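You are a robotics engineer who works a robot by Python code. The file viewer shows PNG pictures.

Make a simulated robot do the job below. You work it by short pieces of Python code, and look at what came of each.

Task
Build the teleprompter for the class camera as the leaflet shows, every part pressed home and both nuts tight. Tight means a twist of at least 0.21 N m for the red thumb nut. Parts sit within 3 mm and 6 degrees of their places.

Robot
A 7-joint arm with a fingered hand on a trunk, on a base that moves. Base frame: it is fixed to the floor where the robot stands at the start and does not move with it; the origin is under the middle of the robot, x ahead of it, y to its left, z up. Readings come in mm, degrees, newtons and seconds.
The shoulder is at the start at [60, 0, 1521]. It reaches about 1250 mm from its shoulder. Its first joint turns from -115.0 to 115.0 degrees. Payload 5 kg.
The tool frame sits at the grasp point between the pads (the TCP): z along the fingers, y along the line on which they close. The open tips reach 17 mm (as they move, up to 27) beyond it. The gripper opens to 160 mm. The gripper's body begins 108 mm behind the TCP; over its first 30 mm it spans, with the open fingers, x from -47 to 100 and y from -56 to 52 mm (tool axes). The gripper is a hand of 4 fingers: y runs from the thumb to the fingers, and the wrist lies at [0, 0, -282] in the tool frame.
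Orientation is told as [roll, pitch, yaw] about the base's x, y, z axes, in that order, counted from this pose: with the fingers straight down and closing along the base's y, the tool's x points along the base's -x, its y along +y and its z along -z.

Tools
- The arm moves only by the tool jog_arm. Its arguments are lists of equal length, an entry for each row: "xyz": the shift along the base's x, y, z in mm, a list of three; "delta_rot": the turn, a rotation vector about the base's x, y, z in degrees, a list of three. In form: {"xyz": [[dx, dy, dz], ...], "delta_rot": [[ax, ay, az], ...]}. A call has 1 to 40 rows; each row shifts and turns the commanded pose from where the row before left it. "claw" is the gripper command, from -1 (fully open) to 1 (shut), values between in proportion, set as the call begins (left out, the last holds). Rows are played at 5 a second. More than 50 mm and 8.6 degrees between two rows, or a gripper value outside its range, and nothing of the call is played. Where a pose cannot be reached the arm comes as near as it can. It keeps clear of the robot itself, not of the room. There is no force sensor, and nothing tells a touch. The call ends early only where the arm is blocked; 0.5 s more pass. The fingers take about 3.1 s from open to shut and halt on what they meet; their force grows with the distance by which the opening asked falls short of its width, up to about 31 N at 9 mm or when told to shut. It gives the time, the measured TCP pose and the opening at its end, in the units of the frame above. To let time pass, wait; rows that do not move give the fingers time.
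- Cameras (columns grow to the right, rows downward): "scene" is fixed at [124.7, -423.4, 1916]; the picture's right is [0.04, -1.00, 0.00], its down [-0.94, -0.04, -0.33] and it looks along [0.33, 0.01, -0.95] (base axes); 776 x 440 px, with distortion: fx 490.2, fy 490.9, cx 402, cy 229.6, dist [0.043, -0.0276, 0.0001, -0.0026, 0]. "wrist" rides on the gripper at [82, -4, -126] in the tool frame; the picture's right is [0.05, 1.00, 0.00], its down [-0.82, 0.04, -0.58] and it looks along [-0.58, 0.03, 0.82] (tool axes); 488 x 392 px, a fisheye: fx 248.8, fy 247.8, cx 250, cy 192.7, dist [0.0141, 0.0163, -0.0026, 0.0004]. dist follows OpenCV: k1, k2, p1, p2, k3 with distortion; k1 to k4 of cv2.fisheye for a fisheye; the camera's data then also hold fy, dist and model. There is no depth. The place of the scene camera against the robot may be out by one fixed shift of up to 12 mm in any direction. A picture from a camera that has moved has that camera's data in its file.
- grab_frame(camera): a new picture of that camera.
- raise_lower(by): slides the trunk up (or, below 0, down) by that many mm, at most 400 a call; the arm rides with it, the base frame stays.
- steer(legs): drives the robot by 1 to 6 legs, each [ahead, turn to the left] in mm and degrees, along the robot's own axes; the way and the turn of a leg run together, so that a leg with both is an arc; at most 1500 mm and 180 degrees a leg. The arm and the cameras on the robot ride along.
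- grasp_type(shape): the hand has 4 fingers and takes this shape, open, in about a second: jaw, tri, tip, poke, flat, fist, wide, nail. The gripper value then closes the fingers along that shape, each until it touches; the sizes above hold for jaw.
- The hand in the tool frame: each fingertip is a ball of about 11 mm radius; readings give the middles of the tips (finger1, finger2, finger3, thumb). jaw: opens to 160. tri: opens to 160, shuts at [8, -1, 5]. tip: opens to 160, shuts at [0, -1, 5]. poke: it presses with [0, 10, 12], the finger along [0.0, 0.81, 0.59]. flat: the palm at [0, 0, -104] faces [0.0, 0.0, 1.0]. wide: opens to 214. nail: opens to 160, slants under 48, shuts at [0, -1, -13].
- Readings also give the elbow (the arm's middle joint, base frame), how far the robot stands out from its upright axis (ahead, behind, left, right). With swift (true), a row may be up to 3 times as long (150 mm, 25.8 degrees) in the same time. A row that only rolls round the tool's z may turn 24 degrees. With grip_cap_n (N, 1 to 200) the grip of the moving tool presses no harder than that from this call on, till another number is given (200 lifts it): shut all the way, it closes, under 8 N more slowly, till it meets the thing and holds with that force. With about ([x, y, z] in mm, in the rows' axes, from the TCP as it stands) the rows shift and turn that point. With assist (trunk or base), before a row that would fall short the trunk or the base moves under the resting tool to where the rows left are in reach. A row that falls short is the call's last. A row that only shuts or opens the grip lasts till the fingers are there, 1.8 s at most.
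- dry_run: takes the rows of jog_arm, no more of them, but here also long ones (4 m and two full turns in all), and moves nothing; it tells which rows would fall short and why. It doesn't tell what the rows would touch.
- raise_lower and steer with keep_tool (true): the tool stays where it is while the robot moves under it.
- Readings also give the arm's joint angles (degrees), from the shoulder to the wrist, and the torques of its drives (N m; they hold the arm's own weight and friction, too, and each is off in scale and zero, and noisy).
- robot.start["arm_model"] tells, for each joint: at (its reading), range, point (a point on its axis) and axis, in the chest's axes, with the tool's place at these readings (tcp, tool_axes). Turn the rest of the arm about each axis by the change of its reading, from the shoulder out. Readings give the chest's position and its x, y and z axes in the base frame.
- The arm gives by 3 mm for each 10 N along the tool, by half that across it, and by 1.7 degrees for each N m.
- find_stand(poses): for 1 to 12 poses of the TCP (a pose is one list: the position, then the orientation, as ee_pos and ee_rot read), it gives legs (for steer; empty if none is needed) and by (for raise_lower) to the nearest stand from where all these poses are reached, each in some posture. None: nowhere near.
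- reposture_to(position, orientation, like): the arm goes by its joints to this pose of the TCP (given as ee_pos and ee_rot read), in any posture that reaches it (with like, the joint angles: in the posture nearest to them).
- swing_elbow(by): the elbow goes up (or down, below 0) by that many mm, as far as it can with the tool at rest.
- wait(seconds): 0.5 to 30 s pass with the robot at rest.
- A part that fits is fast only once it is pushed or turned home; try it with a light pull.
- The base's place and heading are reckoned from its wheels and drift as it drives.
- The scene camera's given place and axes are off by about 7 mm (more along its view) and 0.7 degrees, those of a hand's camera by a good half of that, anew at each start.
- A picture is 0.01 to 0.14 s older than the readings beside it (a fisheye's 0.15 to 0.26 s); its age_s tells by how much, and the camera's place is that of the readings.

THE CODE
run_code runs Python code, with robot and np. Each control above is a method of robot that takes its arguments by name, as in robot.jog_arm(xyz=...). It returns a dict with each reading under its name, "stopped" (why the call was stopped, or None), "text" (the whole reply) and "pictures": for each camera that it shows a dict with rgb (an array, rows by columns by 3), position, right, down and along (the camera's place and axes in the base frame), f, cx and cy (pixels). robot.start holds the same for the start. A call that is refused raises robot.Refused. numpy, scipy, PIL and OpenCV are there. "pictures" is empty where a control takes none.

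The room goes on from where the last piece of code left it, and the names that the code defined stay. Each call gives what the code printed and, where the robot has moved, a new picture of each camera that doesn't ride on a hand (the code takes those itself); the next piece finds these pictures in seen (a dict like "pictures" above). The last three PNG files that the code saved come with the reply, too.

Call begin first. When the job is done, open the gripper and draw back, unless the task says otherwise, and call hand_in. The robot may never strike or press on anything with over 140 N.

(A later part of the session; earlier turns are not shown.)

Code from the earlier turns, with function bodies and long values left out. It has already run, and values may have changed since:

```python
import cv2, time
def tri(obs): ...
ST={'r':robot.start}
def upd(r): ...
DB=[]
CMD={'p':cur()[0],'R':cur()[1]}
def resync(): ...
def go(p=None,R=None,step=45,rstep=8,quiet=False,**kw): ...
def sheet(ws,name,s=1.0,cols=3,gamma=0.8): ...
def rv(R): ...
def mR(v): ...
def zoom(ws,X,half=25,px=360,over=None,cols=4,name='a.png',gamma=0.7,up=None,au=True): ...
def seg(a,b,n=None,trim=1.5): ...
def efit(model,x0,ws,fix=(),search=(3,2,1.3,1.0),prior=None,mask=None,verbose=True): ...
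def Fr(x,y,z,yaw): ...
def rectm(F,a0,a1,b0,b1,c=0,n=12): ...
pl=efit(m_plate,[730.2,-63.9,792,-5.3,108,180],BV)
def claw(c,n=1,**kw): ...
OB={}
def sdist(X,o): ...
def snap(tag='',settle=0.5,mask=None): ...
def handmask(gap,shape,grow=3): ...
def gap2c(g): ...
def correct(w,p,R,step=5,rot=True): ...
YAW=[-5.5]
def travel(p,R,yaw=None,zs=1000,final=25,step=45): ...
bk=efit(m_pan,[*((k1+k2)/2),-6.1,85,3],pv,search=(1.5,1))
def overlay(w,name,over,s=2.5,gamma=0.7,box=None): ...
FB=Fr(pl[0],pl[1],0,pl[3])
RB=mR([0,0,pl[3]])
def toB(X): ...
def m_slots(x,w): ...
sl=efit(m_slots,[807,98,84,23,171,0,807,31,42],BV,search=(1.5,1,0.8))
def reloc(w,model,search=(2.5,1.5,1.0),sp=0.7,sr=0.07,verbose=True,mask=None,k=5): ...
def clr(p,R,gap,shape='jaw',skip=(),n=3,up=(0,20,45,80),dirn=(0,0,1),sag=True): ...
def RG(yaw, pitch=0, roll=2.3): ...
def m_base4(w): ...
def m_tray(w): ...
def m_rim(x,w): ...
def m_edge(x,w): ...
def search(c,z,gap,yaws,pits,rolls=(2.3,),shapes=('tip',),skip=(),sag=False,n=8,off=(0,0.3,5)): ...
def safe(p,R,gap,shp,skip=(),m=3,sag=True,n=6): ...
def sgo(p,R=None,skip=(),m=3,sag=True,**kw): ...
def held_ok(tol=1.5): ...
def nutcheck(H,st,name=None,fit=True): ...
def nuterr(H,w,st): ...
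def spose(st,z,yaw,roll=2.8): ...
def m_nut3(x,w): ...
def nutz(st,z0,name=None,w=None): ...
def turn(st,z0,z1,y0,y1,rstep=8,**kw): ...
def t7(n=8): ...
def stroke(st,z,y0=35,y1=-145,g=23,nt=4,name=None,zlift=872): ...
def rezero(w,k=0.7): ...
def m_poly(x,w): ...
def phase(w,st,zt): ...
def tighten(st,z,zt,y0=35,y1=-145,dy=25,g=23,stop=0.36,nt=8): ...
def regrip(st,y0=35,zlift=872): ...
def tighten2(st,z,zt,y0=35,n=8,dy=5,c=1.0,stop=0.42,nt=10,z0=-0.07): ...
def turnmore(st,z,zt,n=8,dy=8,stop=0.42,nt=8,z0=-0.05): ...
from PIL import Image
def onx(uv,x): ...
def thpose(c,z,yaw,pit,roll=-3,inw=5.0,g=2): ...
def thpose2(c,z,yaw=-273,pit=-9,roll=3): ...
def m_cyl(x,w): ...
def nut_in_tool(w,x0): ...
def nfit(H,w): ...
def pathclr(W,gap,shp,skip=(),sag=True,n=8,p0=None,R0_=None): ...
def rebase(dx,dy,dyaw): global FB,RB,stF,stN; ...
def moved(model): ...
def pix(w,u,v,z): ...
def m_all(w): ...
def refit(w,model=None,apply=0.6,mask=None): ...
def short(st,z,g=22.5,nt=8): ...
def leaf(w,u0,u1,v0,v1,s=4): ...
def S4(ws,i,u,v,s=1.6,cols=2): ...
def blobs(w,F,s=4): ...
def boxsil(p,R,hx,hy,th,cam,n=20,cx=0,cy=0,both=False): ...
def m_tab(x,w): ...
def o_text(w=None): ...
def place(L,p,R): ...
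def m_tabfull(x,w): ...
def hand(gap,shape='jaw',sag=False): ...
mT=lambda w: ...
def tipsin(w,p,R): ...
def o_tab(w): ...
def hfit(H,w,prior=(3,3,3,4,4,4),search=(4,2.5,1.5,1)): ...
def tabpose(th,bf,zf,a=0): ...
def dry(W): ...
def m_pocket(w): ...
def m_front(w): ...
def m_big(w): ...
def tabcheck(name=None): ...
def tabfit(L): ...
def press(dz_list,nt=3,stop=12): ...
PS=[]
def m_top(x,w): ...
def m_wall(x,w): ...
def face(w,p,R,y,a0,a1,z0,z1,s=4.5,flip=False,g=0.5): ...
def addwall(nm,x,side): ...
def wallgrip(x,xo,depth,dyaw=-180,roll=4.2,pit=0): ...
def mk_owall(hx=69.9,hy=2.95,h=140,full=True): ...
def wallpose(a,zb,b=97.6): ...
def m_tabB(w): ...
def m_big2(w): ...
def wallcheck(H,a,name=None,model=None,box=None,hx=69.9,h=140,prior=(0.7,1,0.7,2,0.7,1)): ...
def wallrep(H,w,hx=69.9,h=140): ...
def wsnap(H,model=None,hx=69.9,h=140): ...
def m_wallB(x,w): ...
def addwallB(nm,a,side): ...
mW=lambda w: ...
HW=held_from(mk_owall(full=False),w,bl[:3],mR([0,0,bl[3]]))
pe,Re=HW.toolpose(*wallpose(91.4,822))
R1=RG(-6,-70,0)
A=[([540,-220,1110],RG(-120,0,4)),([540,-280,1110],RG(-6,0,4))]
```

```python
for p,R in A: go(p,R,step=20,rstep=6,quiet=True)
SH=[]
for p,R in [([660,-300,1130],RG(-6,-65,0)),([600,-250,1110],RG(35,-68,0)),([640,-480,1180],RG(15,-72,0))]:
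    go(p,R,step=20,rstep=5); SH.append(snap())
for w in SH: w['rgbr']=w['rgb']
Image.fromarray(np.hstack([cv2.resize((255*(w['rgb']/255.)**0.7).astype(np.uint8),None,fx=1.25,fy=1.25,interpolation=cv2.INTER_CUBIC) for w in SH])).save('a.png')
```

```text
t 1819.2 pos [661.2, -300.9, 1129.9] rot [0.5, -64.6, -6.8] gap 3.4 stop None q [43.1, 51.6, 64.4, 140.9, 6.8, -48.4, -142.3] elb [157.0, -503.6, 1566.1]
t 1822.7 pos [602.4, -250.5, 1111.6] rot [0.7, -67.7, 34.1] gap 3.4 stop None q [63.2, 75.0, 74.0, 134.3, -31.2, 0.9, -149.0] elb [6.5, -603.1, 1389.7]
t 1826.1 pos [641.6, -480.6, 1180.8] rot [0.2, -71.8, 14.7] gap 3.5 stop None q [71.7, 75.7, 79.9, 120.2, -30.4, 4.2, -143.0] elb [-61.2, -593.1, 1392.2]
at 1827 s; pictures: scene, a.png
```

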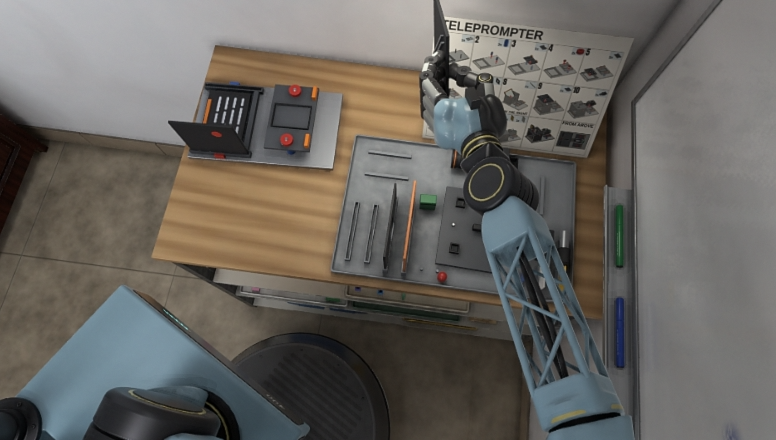

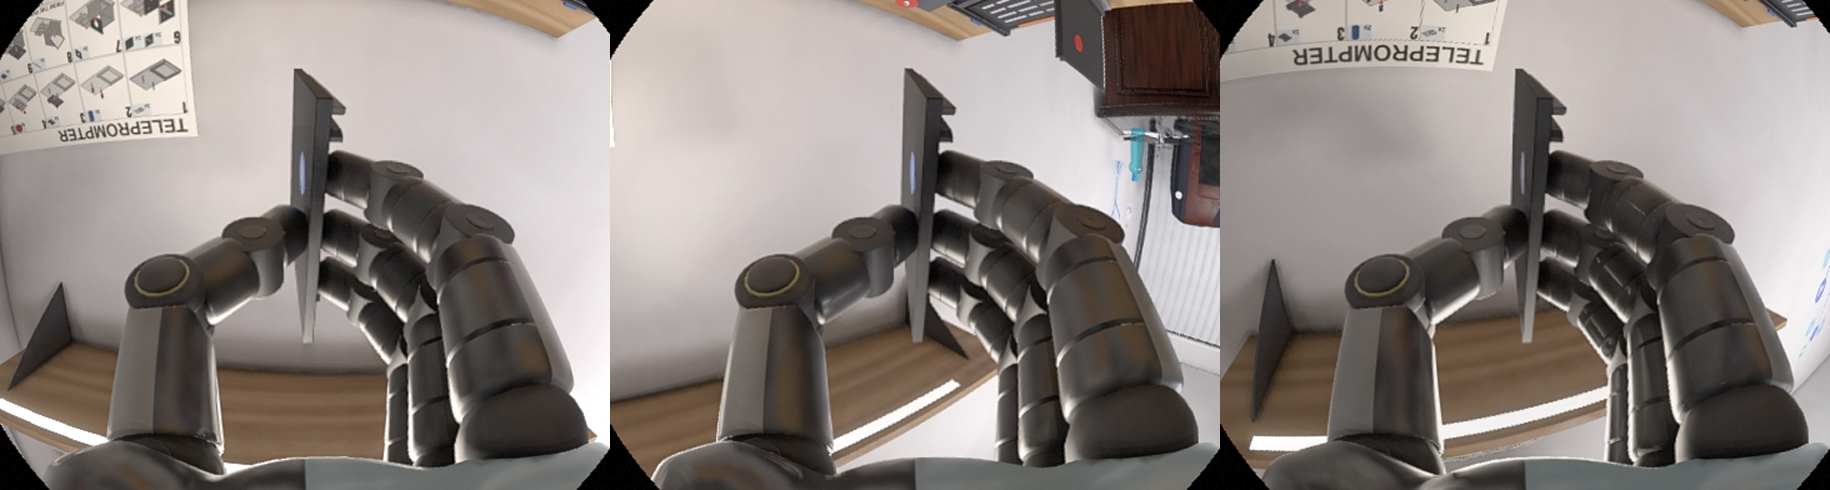

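```python
def S3(i,u,v): return S4(SH,i,u,v,s=1.25,cols=3)
for nm,obs in [('R bracket low tip',[(0,62,283),(2,1274,259)]),('R bracket front tip',[(0,8,391),(2,1253,421)]),('R bracket top wall',[(0,73,340),(2,1293,335)]),('front-left corner',[(0,597,436),(2,1787,320)])]:
    X,e=tri([S3(*o) for o in obs]); print(nm,X,np.abs(e).max())
Image.fromarray(np.hstack([cv2.resize((255*(w['rgb'][190:]/255.)**0.7).astype(np.uint8),None,fx=2,fy=2,interpolation=cv2.INTER_CUBIC) for w in SH[1:]])).save('a.png')
```

```text
R bracket low tip [ 901.25 -776.69 1281.55] 0.3
R bracket front tip [ 722.31 -758.6  1404.55] 0.2
R bracket top wall [ 900.75 -776.65 1402.11] 1.5
front-left corner [ 769.57  109.76 1408.13] 0.1
at 1827 s; pictures: a.png
```

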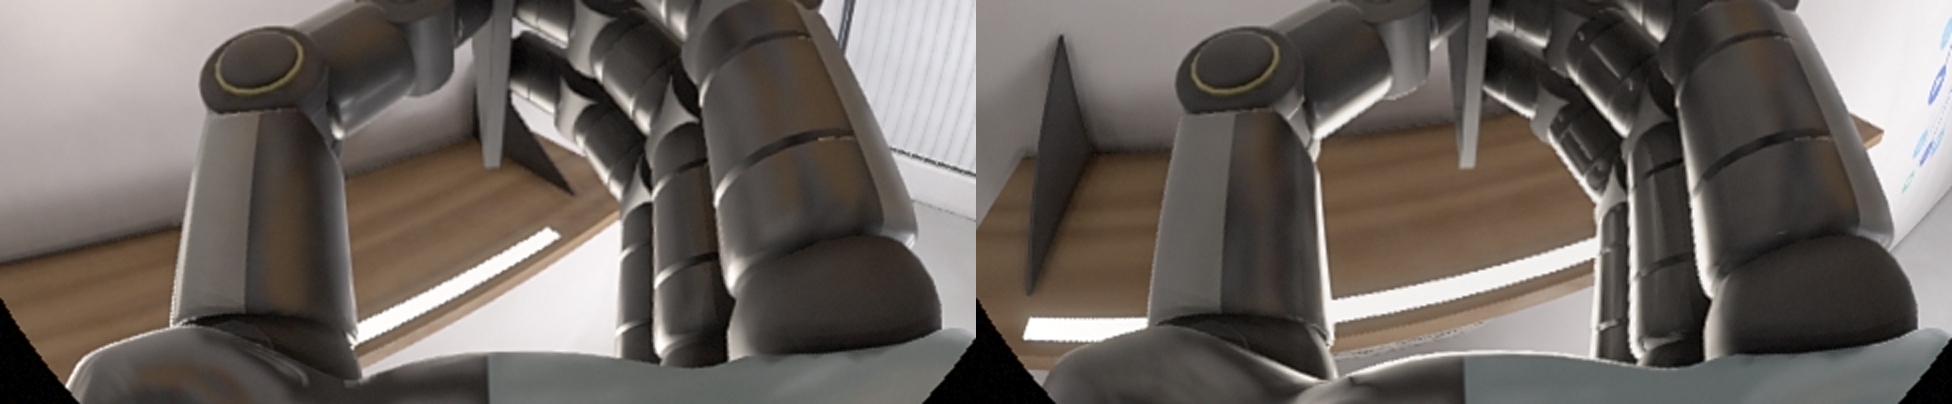

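```python
def P2(i,u,v,z): return pix(SH[i],(u-(i-1)*976+0.5)/2-0.5,(v+0.5)/2-0.5+190,z)
print('L bracket tip',P2(1,574,195,1403),'wall end',P2(1,490,140,1403))
print('front edge',P2(1,400,335,1403),P2(1,600,220,1403),P2(2,1400,333,1403),P2(2,1580,275,1403))
print('strip',P2(1,555,233,1398),P2(2,1025,328,1398),'left end',P2(1,580,156,1403))
AM=robot.start['arm_model']
def armpts(r):
    q=np.array(r['joint angles'])-np.array(AM['at']); P=[np.array(p,float) for p in AM['point']]+[np.array(AM['tcp'],float)]; Ax=[np.array(a,float) for a in AM['axis']]
    for j in range(7):
        Q=mR(Ax[j]*q[j]); P=[p if i<=j else P[j]+Q@(p-P[j]) for i,p in enumerate(P)]; Ax=[a if i<=j else Q@a for i,a in enumerate(Ax)]
    C=np.array(r['chest axes']).T; c=np.array(r['chest position']); return [c+C@p for p in P],[C@a for a in Ax]
P,Ax=armpts(ST['r']); print(np.array(P),ST['r']['ee_pos'],ST['r']['elbow'])
for q,ch in (([-78.3,51.5,-58.8,97.7,43.9,63.3,113.9],[-14,-82.2,1271.8]),([-77.9,52.4,-58.6,96.8,44.0,64.6,116.1],[-11.1,-81.5,1273.3])):
    r=dict(ST['r']); r['joint angles']=q; r['chest position']=ch; P,Ax=armpts(r); print(np.array(P[3:]),Ax[5])
```

```text
L bracket tip [ 809.66   18.47 1403.  ] wall end [ 969.13   13.33 1403.  ]
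front edge [ 730.97 -234.83 1403.  ] [ 758.29    8.29 1403.  ] [ 693.   -500.99 1403.  ] [ 713.96 -373.76 1403.  ]
strip [ 765.14  -49.62 1398.  ] [ 688.4  -742.75 1398.  ] left end [ 871.44   87.25 1403.  ]
[[  37.18 -116.24 1172.79]
 [  37.21 -116.27 1272.79]
 [  -4.39 -255.21 1310.01]
 [ -61.38 -593.47 1389.54]
 [  87.63 -607.41 1354.79]
 [ 383.21 -548.61 1268.92]
 [ 447.51 -531.87 1246.92]
 [ 642.03 -481.33 1180.4 ]] [641.6, -480.2, 1180.9] [-62.6, -593.7, 1388.5]
[[ 355.19  134.57 1565.02]
 [ 493.08   86.08 1517.66]
 [ 724.18  -61.07 1365.57]
 [ 718.37  -65.17 1295.93]
 [ 700.8   -77.61 1085.33]] [ 0.49  0.87 -0.09]
[[ 363.18  136.24 1560.02]
 [ 501.26   88.11 1512.87]
 [ 732.94  -59.1  1361.73]
 [ 725.71  -63.   1292.21]
 [ 703.84  -74.83 1081.98]] [ 0.49  0.87 -0.1 ]
at 1827 s; pictures: none, as the robot has not moved
```

```python
SHELF={}
u=np.array([np.cos(np.radians(-6.3)),np.sin(np.radians(-6.3)),0]); v=np.array([-u[1],u[0],0]); Rs=mR([0,0,-6.3]); e0=np.array([756.,0,0])
SHELF['shelf']=(e0+u*125+v*(-370)+[0,0,1403+150],Rs,np.array([125,485,153.]))
for nm,tip in(('brL',[809.7,18.5,1403]),('brR',[722.3,-758.6,1403])):
    Rb=Rs@mR([0,34.3,0]); SHELF[nm]=(np.array(tip)+Rb@[108,0,40],Rb,np.array([112,6,40.]))
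SHELF['backwall']=(e0+u*(232+100)+[0,0,1000],Rs,np.array([100,2000,1000.]))
SHELF['rwall']=OB['wall']
OB['backwall']=SHELF['backwall']
def armclr_pts(pts,rad): return min((round(float((sdist(pts,o)-rad).min()),1),k) for k,o in SHELF.items())
def armclr(r=None):
    P,Ax=armpts(r or ST['r']); pts=np.vstack([np.linspace(P[4],P[5],16),np.linspace(P[5],P[5]+(P[7]-P[5])*0.45,6),P[3]]); rad=np.r_[np.linspace(58,48,16),np.full(6,50),105]
    return armclr_pts(pts,rad)
def armpred(p,R):
    W=np.array(p)-R@[0,0,282]; S=armpts(ST['r'])[0][1]; d=S-W; D=np.linalg.norm(d); d/=D
    a=np.arccos(np.clip((463**2+D*D-501**2)/(2*463*D),-1,1))+np.radians(5); up=np.array([0,0,1.])-d*d[2]; up/=np.linalg.norm(up)
    f=d*np.cos(a)+up*np.sin(a); pts=np.vstack([np.linspace(W+f*310,W,16),np.linspace(W,W+R@[0,0,127],6)])
    return armclr_pts(pts,np.r_[np.linspace(58,48,16),np.full(6,50)])
_go0=go
def go(p=None,R=None,step=45,rstep=8,quiet=False,am=6,**kw):
    p0,R0_=CMD['p'],CMD['R']; p1=p0 if p is None else np.array(p,float); R1=R0_ if R is None else R; d=rv(R1@R0_.T)
    c=min(armpred(p0+(p1-p0)*t,mR(d*t)@R0_) for t in np.linspace(0.125,1,8))
    if c[0]<am and c[0]<armpred(p0,R0_)[0]: raise RuntimeError('arm too close %s'%(c,))
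    return _go0(p,R,step,rstep,quiet,**kw)
r=dict(ST['r']); r['joint angles']=[-78.3,51.5,-58.8,97.7,43.9,63.3,113.9]; r['chest position']=[-14,-82.2,1271.8]; print('at the block',armclr(r))
go([660,-300,1130],RG(-6,-65,0),step=20,rstep=5,quiet=True); go([560,-280,1110],RG(-6,0,4),step=20,rstep=5); YAW[0]=-6
print(armpred(pe+[0,0,5],Re))
r=upd(robot.raise_lower(by=-130,keep_tool=True)); print(r['text']); resync()
print(armpred(pe+[0,0,5],Re))
```

```text
at the block (-7.5, 'shelf')
t 1833.0 pos [561.5, -281.6, 1109.3] rot [3.7, 0.3, -6.1] gap 3.5 stop None q [-26.6, 22.5, -12.9, 118.2, 12.6, 41.7, -113.8] elb [263.5, -161.6, 1719.3]
(1.6, 'shelf')
time: 1835.6
ee_pos: [561.6, -281.3, 1109.5]
ee_rot: [3.7, 0.3, -6.1]
finger_gap: 3.5
shape: jaw
fingertips: [[29.6, 9.3, 6.0], [0.8, 9.4, 6.1], [-29.5, 9.4, 5.6], [-0.2, -14.8, 2.5]]
joint angles: [-27.4, 13.1, -13.3, 112.0, 7.7, 56.7, -108.8]
joint torques: [0.77, -27.06, -0.29, -20.24, 0.38, 0.03, 0.06]
elbow: [187.6, -147.0, 1618.0]
trunk travel left (down, up): [-497.0, 493.0]
robot x, y, heading: [-9.9, -81.7, -34.8]
stands out: [654.0, 310.0, 350.0, 350.0]
chest position: [-13.0, -82.0, 1141.9]
chest axes: [[0.8194, -0.5732, -0.0001], [0.5732, 0.8194, -0.0002], [0.0001, 0.0001, 1.0]]
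(33.5, 'shelf')
at 1836 s; pictures: scene
```

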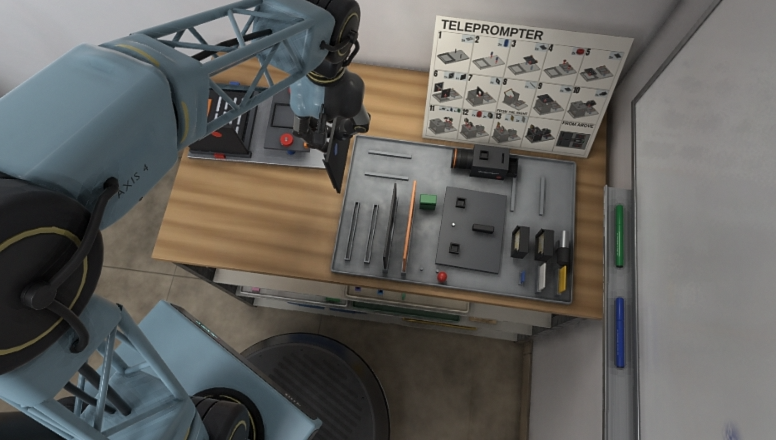

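```python
travel([570,-220,1100],RG(-273.4,0,5.5),yaw=-273.4,zs=1100,step=20)
go([570,-160,1005],step=18,quiet=True); wf=snap(); wf['mask']=handmask(wf['gap'],'jaw',0); HW.R=HW.R@mR([-0.29,0,0]); hfit(HW,wf,prior=(0.5,1,0.3,3,2,1),search=(5,3,2,1.2))
p,R=HW.world(wf); print(armclr())
overlay(wf,'a.png',HW.over(wf),gamma=0.55,s=3,box=(130,20,400,280))
zoom([wf],p+R@[70,0,-140],22,600,over=HW.over(wf),gamma=0.6,name='b.png')
```

```text
t 1843.5 pos [567.9, -220.1, 1099.9] rot [5.5, -0.1, 86.6] gap 3.7 stop None q [-70.0, 23.1, -56.3, 110.9, 19.8, 62.8, 153.3] elb [234.4, -19.2, 1592.1]
t 1845.9 gap 3.7 H.p [-4.39  0.56 -6.55] H.rot [0.68 0.74 0.35] tips in part [ 33.88  -9.95 -11.94   5.08 -10.21 -11.62 -26.52  -9.69 -11.46   3.97  14.24 -10.81]
(133.0, 'shelf')
at 1846 s; pictures: scene, a.png, b.png
```

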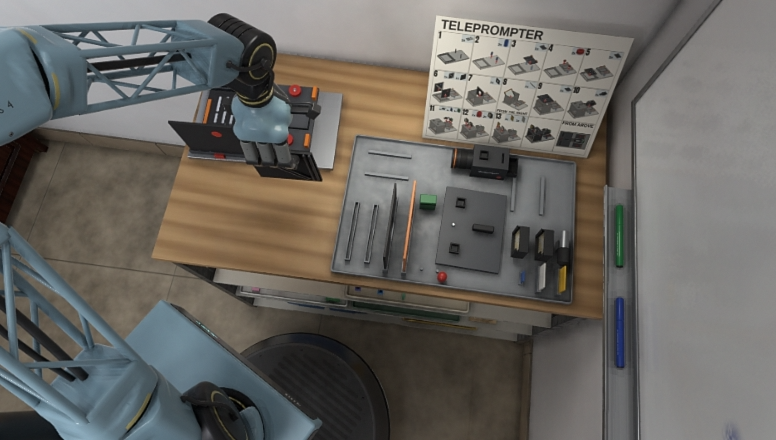

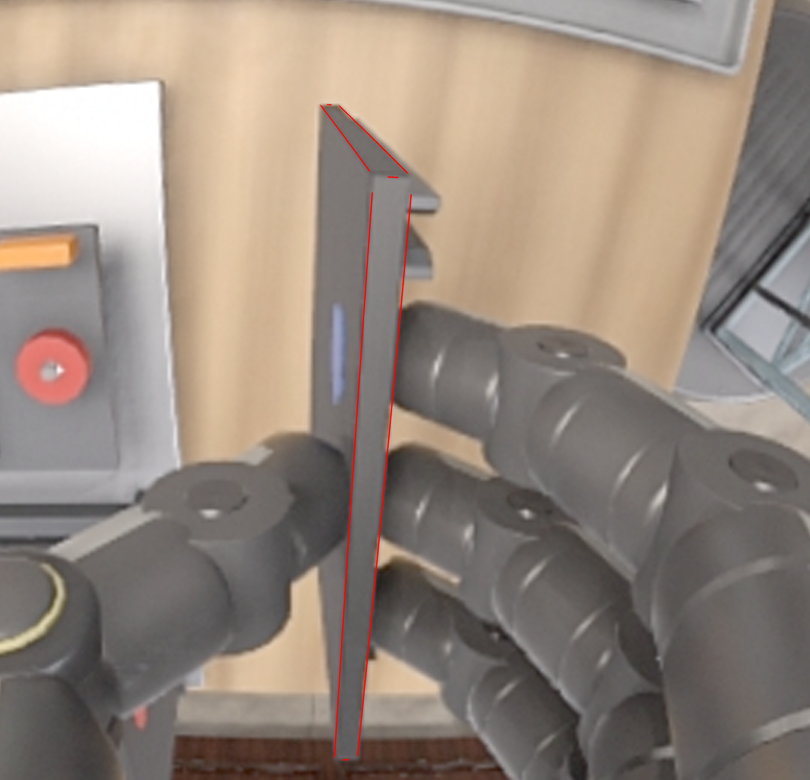

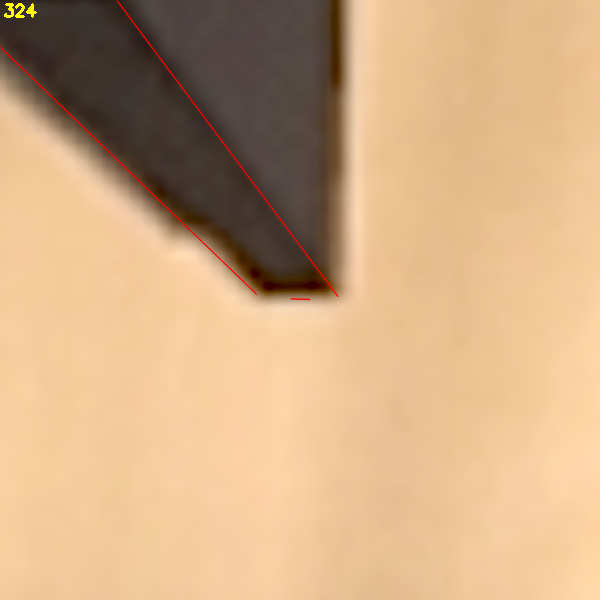

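```python
W=[HW.toolpose(*wallpose(0,872,-90)),HW.toolpose(*wallpose(0,872,97.6)),HW.toolpose(*wallpose(0,825,97.6)),HW.toolpose(*wallpose(91.4,825,97.6))]
print(dry(W+[HW.toolpose(*wallpose(91.4,790,97.6))]),[armpred(*x) for x in W],pathclr(W,4,'jaw',sag=False))
for p,R in W: go(p,R,step=15,rstep=4); print(armclr())
def m_big3(w):
    return [seg(FB(107.3,-178,pl[2]),FB(107.3,178,pl[2]),40)]+m_base4(w)[:4]+m_slots(sl,w)[:4]+m_slots(sl,w)[8:]+m_tabB(w)+m_front(w)[:1]
w=wsnap(HW,m_big3); correct(w,*HW.toolpose(*wallpose(91.4,820)),step=3); w=wsnap(HW,m_big3)
overlay(w,'a.png',HW.over(w)+[l[0] for l in m_big3(w)],gamma=0.55,s=2)
```

```text
every row is in reach
fingertips at the last pose, as now bent (base frame): [[837.0, -3.0, 918.0], [838.0, 27.0, 918.0], [840.0, 57.0, 918.0], [861.0, 26.0, 918.0]] [(21.1, 'shelf'), (28.5, 'shelf'), (57.5, 'shelf'), (33.6, 'shelf')] [(107.2, 'redB'), (84.9, 'redBrail'), (59.3, 'redBrail'), (55.3, 'backwall')]
t 1848.9 pos [746.0, -155.7, 1003.3] rot [6.4, -0.8, 87.0] gap 3.7 stop None q [-60.1, 45.5, -44.9, 87.4, 32.7, 68.0, 155.8] elb [391.0, 12.8, 1471.9]
(31.3, 'shelf')
t 1852.0 pos [757.3, 32.4, 1003.3] rot [6.4, -0.6, 87.0] gap 3.7 stop None q [-71.8, 47.2, -42.8, 82.8, 33.6, 69.7, 171.0] elb [362.5, 89.7, 1460.3]
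(41.0, 'shelf')
t 1853.3 pos [756.4, 32.7, 957.5] rot [6.4, -0.8, 87.0] gap 3.7 stop None q [-71.1, 49.6, -41.1, 84.2, 35.2, 66.0, 169.8] elb [375.2, 98.6, 1440.7]
(73.8, 'shelf')
t 1855.6 pos [849.2, 26.2, 957.0] rot [6.4, -0.8, 87.0] gap 3.7 stop None q [-63.8, 58.8, -40.5, 64.4, 36.6, 75.2, 172.8] elb [440.1, 74.9, 1371.8]
(48.4, 'brL')
reloc [ 0.52 -0.2  -0.01 -0.   -0.    0.  ] mad 0.18 n 166 true-cmd [-0.21  0.69 -1.07] [ 0.06 -0.2   0.11]
bottom ends [ 91.73  28.55 823.84] [ 91.46 168.35 824.02] top [ 91.12  98.27 963.93]
reloc [-0.53  0.88 -0.16  0.    0.   -0.  ] mad 0.19 n 164 true-cmd [-0.95  1.44 -0.12] [0.09 0.1  0.32]
bottom ends [ 90.17  28.42 820.95] [ 89.66 168.22 820.97] top [ 90.64  98.3  960.96]
at 1858 s; pictures: scene, a.png
```

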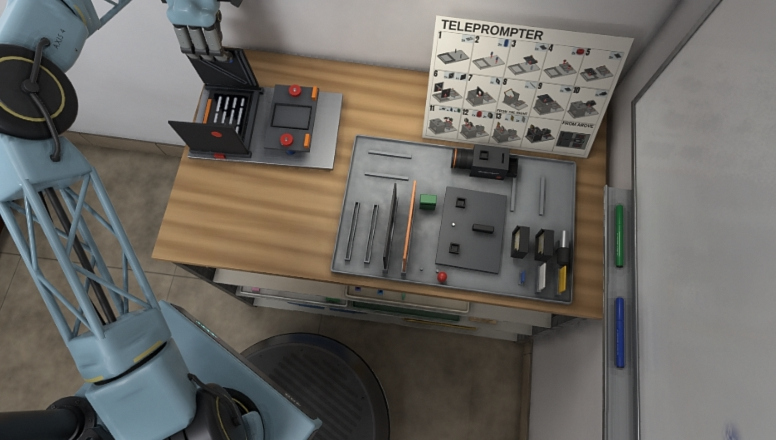

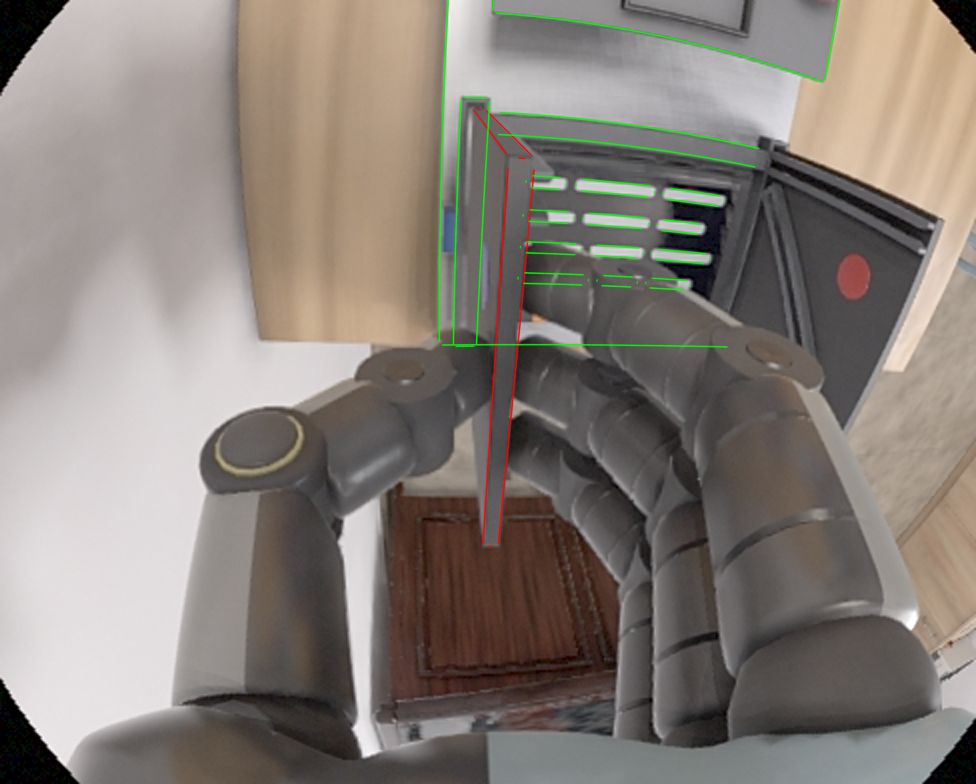

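```python
correct(w,*HW.toolpose(*wallpose(91.3,811.5)),step=3); w=wsnap(HW,m_big3)
zoom([w],FB(91.4,30,808),22,600,over=HW.over(w)+[l[0] for l in m_slots(sl,w)],gamma=0.6,name='b.png')
```

```text
reloc [ 0.33  0.01 -0.23 -0.01 -0.   -0.  ] mad 0.20 n 159 true-cmd [-0.58  0.65 -1.38] [ 0.1  -0.13 -0.05]
bottom ends [ 91.82  26.99 810.21] [ 92.73 166.79 810.27] top [ 91.72  96.83 950.24]
at 1860 s; pictures: scene, b.png
```

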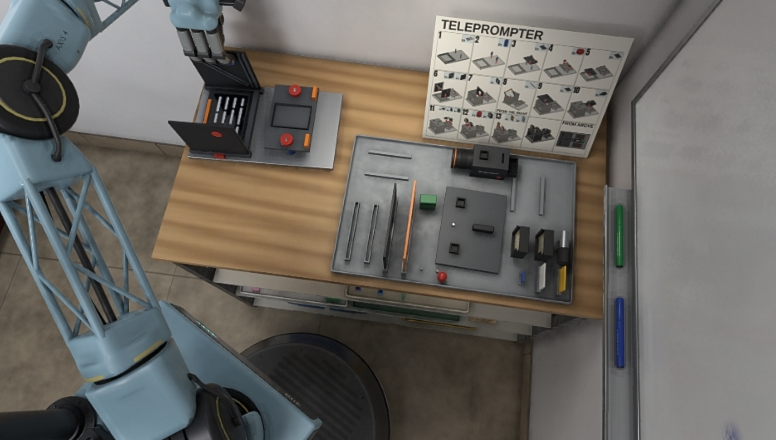

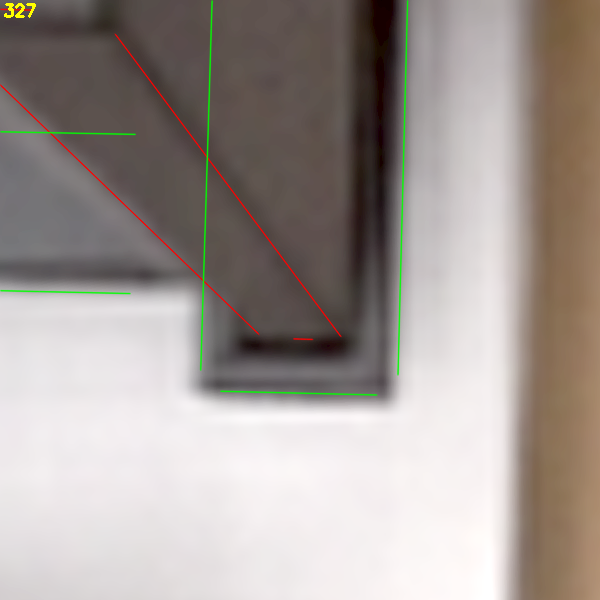

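```python
go(CMD['p']+RB@[-0.9,0.4,0],mR([0,0,0.3])@CMD['R'],step=1,quiet=True)
press([-2,-3,-3],stop=4); w=wsnap(HW,m_big3)
if HW.world(w)[0][2]<944.5:
    press([-3,-3,-2,-2,-2,-2,-2],stop=10); w=wsnap(HW,m_big3)
    lag=(w['tp']-w['cmd_p'])[2]; go(CMD['p']+[0,0,lag+0.5],step=2,quiet=True); print('released',ST['r']['ee_pos']); press([1,1,1]); w=wsnap(HW,m_big3)
```

```text
z 943.0 lag [-1.4  0.2  1. ] dtq [-1.13  1.34 -0.82 -0.75]
z 939.4 lag [-1.1  0.5  0.4] dtq [-0.05  1.52  0.39 -1.28]
z 935.8 lag [ 0.5  0.6 -0.2] dtq [-0.32  0.6  -1.09 -0.82]
reloc [-0.34  0.69 -0.1  -0.    0.   -0.01] mad 0.19 n 153 true-cmd [-0.57  0.9  -1.1 ] [ 0.05 -0.12  0.14]
bottom ends [ 91.46  27.53 802.55] [ 91.17 167.33 802.49] top [ 90.78  97.49 942.52]
z 932.5 lag [ 0.   0.1 -0.3] dtq [-0.68  0.45  0.54 -0.69]
z 928.8 lag [-0.2 -2.3 -1. ] dtq [-1.52  0.36 -0.09 -0.06]
z 928.6 lag [-2.4  0.5  0.8] dtq [0.22 1.33 0.88 1.45]
z 929.2 lag [-1.2 -0.7  3.4] dtq [3.12 5.19 0.16 3.51]
z 929.1 lag [-1.2 -0.6  5.3] dtq [2.07 8.05 0.8  4.36]
z 929.0 lag [-1.1 -0.6  7.2] dtq [2.38 9.42 1.98 4.84]
z 928.8 lag [-1.1 -0.6  9. ] dtq [ 1.45 12.79  2.85  5.4 ]
reloc [-0.09  0.82 -0.54 -0.    0.   -0.01] mad 0.16 n 147 true-cmd [-0.5   1.26  6.81] [ 0.1  -0.23  0.11]
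bottom ends [ 91.72  28.04 794.39] [ 91.49 167.84 794.47] top [ 90.82  97.85 934.43]
released [848.1, 24.7, 929.3]
z 929.3 lag [ 0.  0. -1.] dtq [-0.5  -1.95  0.03 -1.73]
z 929.4 lag [ 0.   0.  -1.9] dtq [ 0.52 -3.02 -0.77 -1.72]
z 929.5 lag [ 0.   0.  -2.8] dtq [ 0.48 -4.36 -1.11 -3.99]
reloc [ 0.15  1.58 -0.55  0.   -0.   -0.01] mad 0.14 n 147 true-cmd [-0.46  1.32 -2.56] [ 0.02 -0.02  0.1 ]
bottom ends [ 91.27  27.87 795.43] [ 91.07 167.67 795.28] top [ 90.88  97.92 935.36]
at 1895 s; pictures: scene
```

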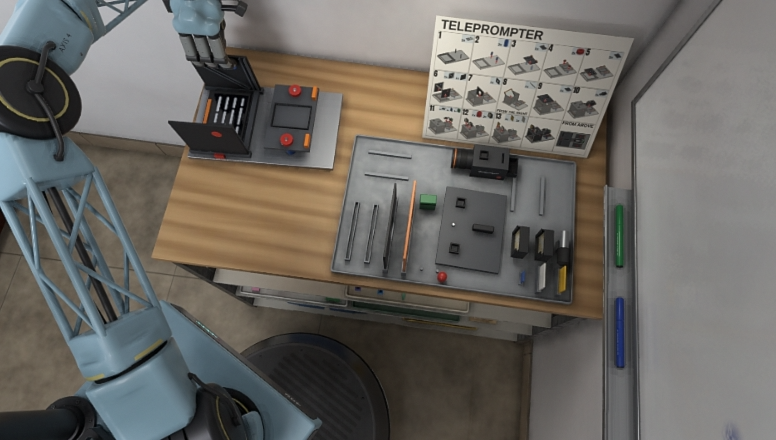

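```python
go(CMD['p']+[0,0,-2.5],step=2,quiet=True); claw(gap2c(24),2); upd(robot.wait(seconds=0.5)); go(CMD['p']+[0,0,42],step=10,quiet=True)
addwallB('blueB',91.2,-1)
HS=[]
go(FB(0,85,972),RG(pl[3]-270,0,0),step=18,quiet=True); claw(-0.3,2); upd(robot.wait(seconds=0.6)); w=snap(); reloc(w,m_big2); HS.append(w)
for (a,b,z,yaw) in [(-10,85,985,-183.4),(0,100,985,-93.4),(0,90,985,-3.4)]:
    travel(FB(a,b,z),RG(yaw,0,0),yaw=yaw,zs=985,step=20); w=snap(); reloc(w,m_big2); HS.append(w); print(armclr())
sheet(HS,'a.png',s=1.6,cols=2,gamma=0.6)
```

```text
reloc [-0.21  0.67  0.1  -0.    0.   -0.01] mad 0.20 n 335 true-cmd [-0.43  0.06 -0.01] [0.18 0.09 0.08]
t 1907.5 pos [745.6, 23.9, 983.9] rot [-0.1, 0.0, 176.8] gap 102.1 stop None q [-63.2, 39.2, -24.9, 91.2, 19.4, 53.9, 89.9] elb [350.2, 29.5, 1505.1]
reloc [ 0.4   0.23  0.21  0.01 -0.   -0.02] mad 0.21 n 399 true-cmd [-2.08  0.63 -1.16] [0.12 0.03 0.15]
(65.0, 'shelf')
t 1911.1 pos [757.2, 37.3, 984.2] rot [0.0, 0.0, -93.3] gap 102.1 stop None q [-49.6, 38.3, -3.7, 88.5, 2.9, 53.4, 13.4] elb [365.7, -30.7, 1507.9]
reloc [-0.19  0.63  0.4   0.    0.   -0.03] mad 0.21 n 489 true-cmd [-1.14 -0.05 -0.27] [-0.03  0.08 -0.05]
(56.4, 'shelf')
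t 1914.9 pos [756.7, 28.0, 984.5] rot [-0.1, -0.1, -3.4] gap 102.1 stop None q [-34.4, 39.0, 17.5, 89.2, -13.6, 53.9, -65.2] elb [383.6, -105.6, 1503.8]
reloc [ 0.02  0.65  0.52  0.01 -0.   -0.01] mad 0.21 n 461 true-cmd [-0.62 -0.1   0.21] [-0.06 -0.09 -0.02]
(53.9, 'shelf')
at 1915 s; pictures: scene, a.png
```

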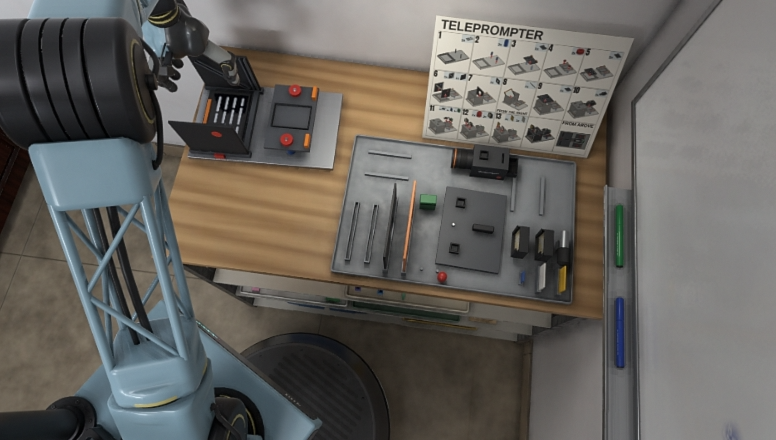

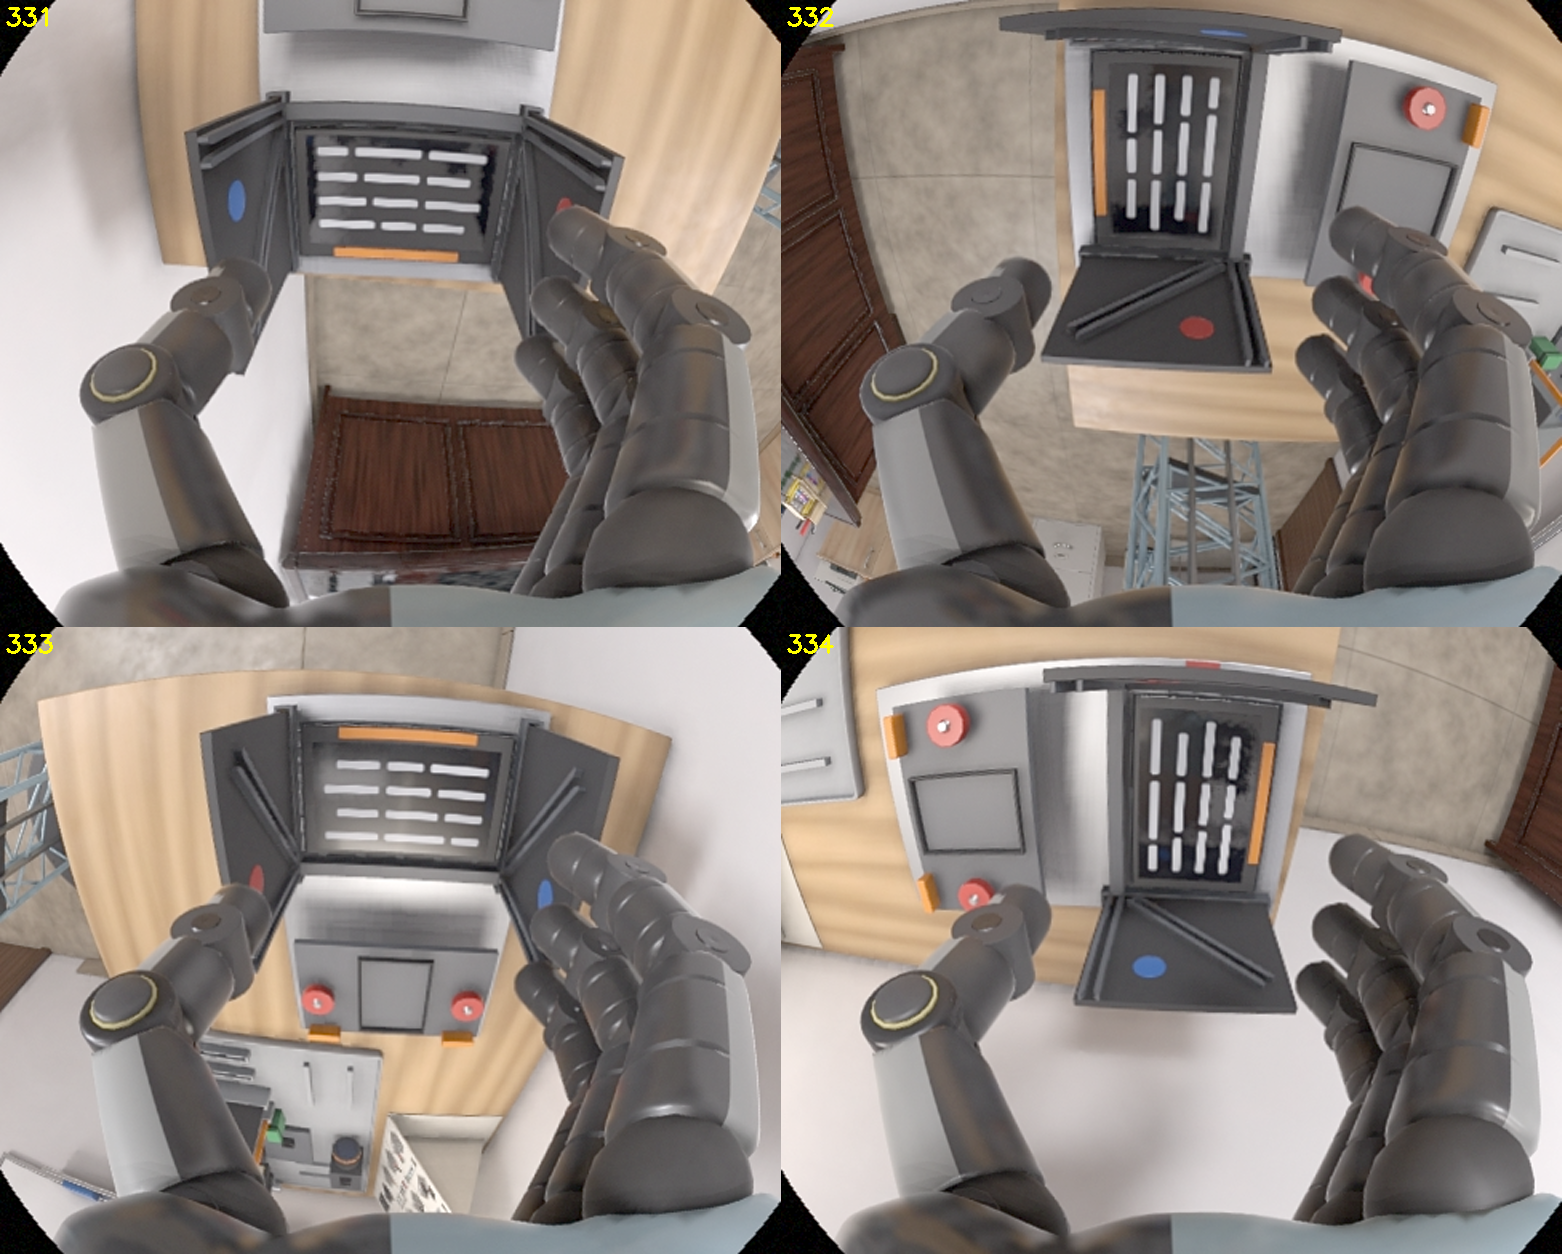

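```python
def m_wtop(x,w): return rectm(Fr(*FB(x[0],x[1],x[2]),pl[3]+x[3]),-2.95,2.95,-69.9,69.9,n=20)[1::2]+rectm(Fr(*FB(x[0],x[1],x[2]),pl[3]+x[3]),-2,2,-69.9,69.9,n=4)[0::2]
wN=efit(m_wtop,[-91.1,97.7,935,0],HS); wF=efit(m_wtop,[91.1,97.7,935,0],HS)
def m_tops(w): return m_wtop(wN,w)+m_wtop(wF,w)
Rw=np.c_[RB[:,1],-RB[:,0],[0,0,1]]
def faceB(w,a,b0=20,b1=175,z0=800,z1=945,s=5): return face(w,FB(a,0,0),Rw,0,b0,b1,z0,z1,s=s,g=0.7)
Image.fromarray(np.hstack([faceB(HS[1],-83.2),faceB(HS[3],83.2)])).save('a.png')
Image.fromarray(np.hstack([faceB(HS[0],-83.2),faceB(HS[2],-83.2)])).save('b.png')
zoom([HS[0],HS[3],HS[1]],FB(-86,37,935),18,400,name='c.png',gamma=0.6); im1=np.array(Image.open('c.png'))
zoom([HS[0],HS[3],HS[1]],FB(86,37,935),18,400,name='c.png',gamma=0.6); Image.fromarray(np.vstack([im1,np.array(Image.open('c.png'))])).save('c.png')
```

```text
[-90.91  97.6  935.57   0.12] mad 0.20 n 132 sd [0.06 0.07 0.11 0.06]
[ 90.8   96.98 935.66   0.41] mad 0.15 n 131 sd [0.06 0.1  0.11 0.06]
at 1915 s; pictures: a.png, b.png, c.png
```

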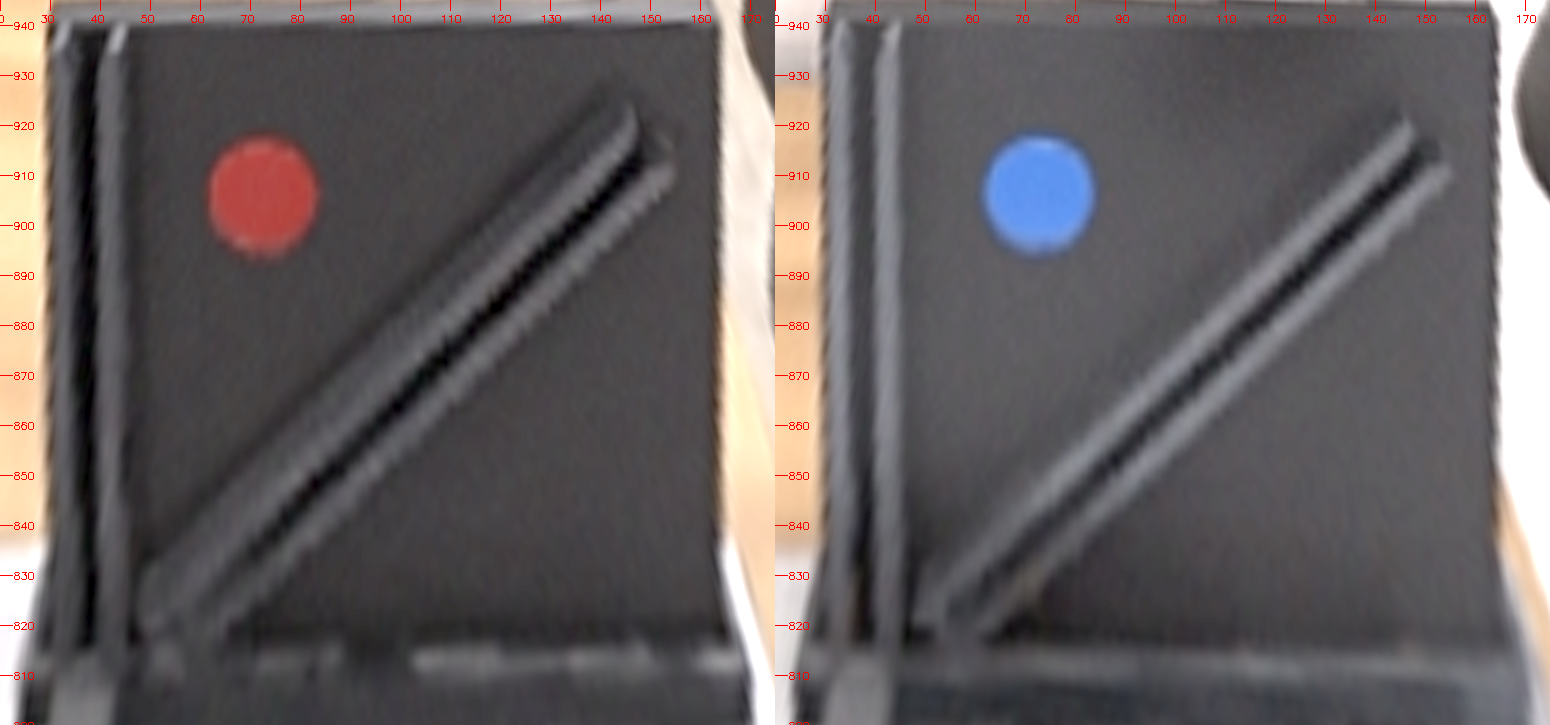

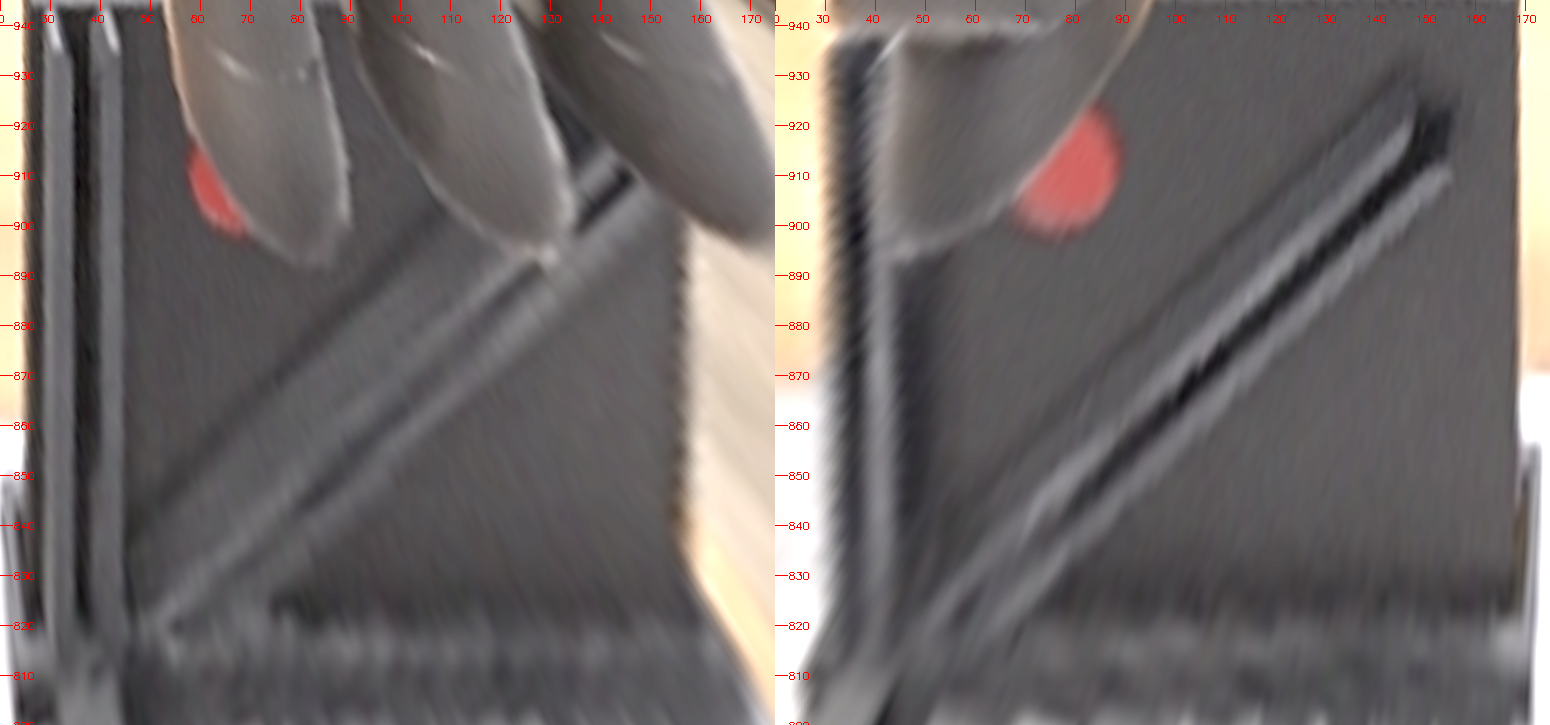

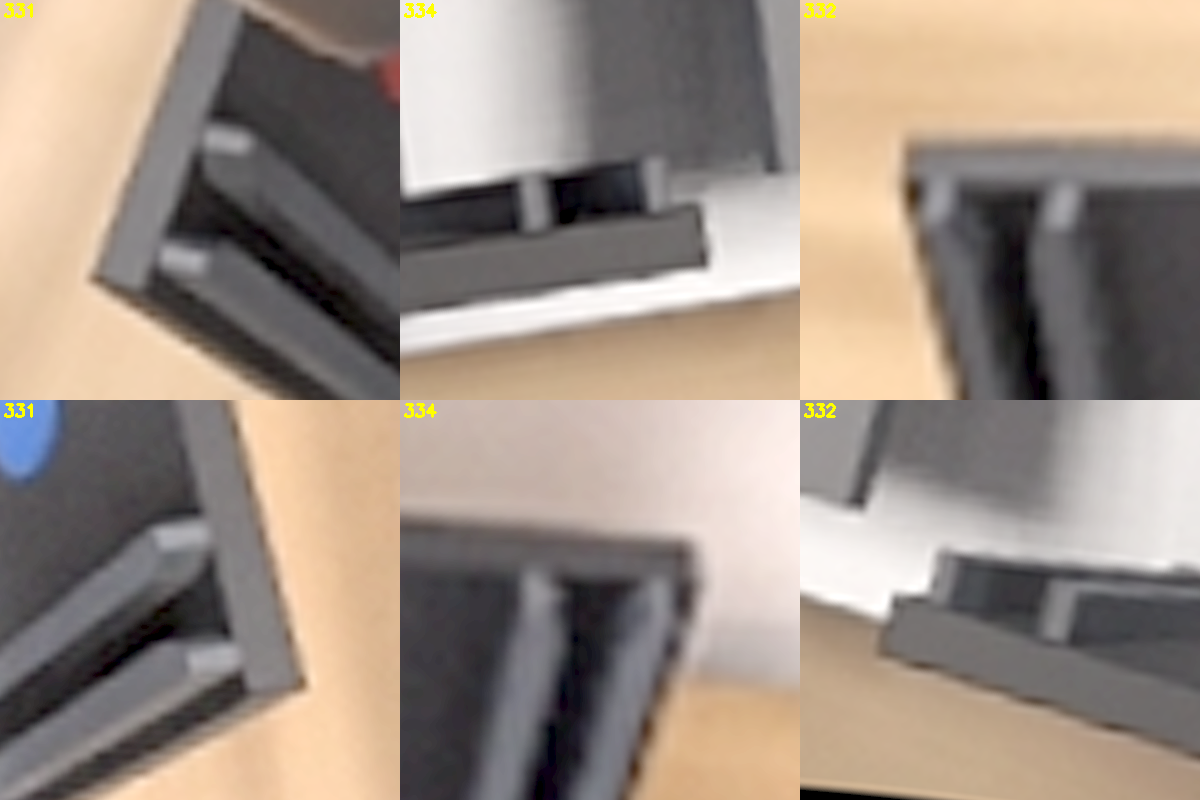

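```python
BS=[]
go(FB(-60,40,990),step=25,quiet=True)
for p,yaw,pit in [((470,-390,985),-6.2,0),((470,-345,950),-96.2,-15),((480,-390,985),-186.2,0),((460,-440,985),-276.2,-8)]:
    R=RG(yaw,pit,0); print(clr(p,R,102,'jaw',sag=False)); travel(p,R,yaw=yaw,zs=990,step=35); w=snap(); reloc(w,m_tray); BS.append(w)
sheet(BS,'a.png',s=1.6,cols=2,gamma=0.6)
Rk=mR([0,0,bk[3]]); Image.fromarray(np.hstack([face(BS[1],bk[:3],Rk,2.5,-95,95,-135,12,s=4.2,g=0.7),face(PS[3],bk[:3],Rk,-2.5,-95,95,-135,12,s=4.2,g=0.7)])).save('b.png')
```

```text
[(39.7, 'glass'), (75.0, 'back'), (147.3, 'ghold')]
t 1921.3 pos [469.8, -391.3, 984.6] rot [0.2, 0.2, -6.2] gap 102.2 stop None q [9.5, 18.6, 13.8, 123.9, -6.9, 38.5, -109.8] elb [187.0, -252.1, 1604.1]
reloc [ 0.75 -0.12 -0.16 -0.   -0.    0.  ] mad 0.15 n 143 true-cmd [ 0.5  -1.42  0.4 ] [0.24 0.05 0.08]
[(30.3, 'back'), (41.1, 'glass'), (119.3, 'khold')]
t 1926.3 pos [470.0, -344.8, 949.3] rot [-0.1, -15.1, -96.1] gap 102.2 stop None q [-26.5, 19.3, -12.1, 131.5, -23.3, 27.9, 6.8] elb [239.2, -159.4, 1602.6]
reloc [-1.28  0.29 -0.57 -0.    0.01  0.  ] mad 0.19 n 98 true-cmd [-1.88  0.97 -1.18] [-0.05  0.01  0.04]
[(37.5, 'glass'), (77.6, 'back'), (141.8, 'battery')]
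t 1931.4 pos [480.0, -390.5, 983.3] rot [0.0, 0.2, 173.9] gap 102.2 stop None q [-22.5, 20.0, -22.4, 123.1, 12.2, 38.7, 52.9] elb [236.0, -177.3, 1597.9]
reloc [-0.52  0.25  0.    0.   -0.    0.  ] mad 0.21 n 110 true-cmd [-1.18  0.18 -1.51] [-0.03 -0.2   0.09]
[(34.2, 'glass'), (64.8, 'back'), (139.8, 'battery')]
t 1936.3 pos [458.4, -441.8, 984.1] rot [-0.1, -7.8, 83.8] gap 102.2 stop None q [-27.2, 26.9, -40.3, 118.4, 30.8, 49.9, 118.5] elb [286.4, -180.4, 1572.3]
reloc [ 0.88 -0.12  0.46 -0.    0.   -0.  ] mad 0.22 n 109 true-cmd [-0.32 -0.79 -0.78] [-0.18 -0.13 -0.02]
at 1937 s; pictures: scene, a.png, b.png
```

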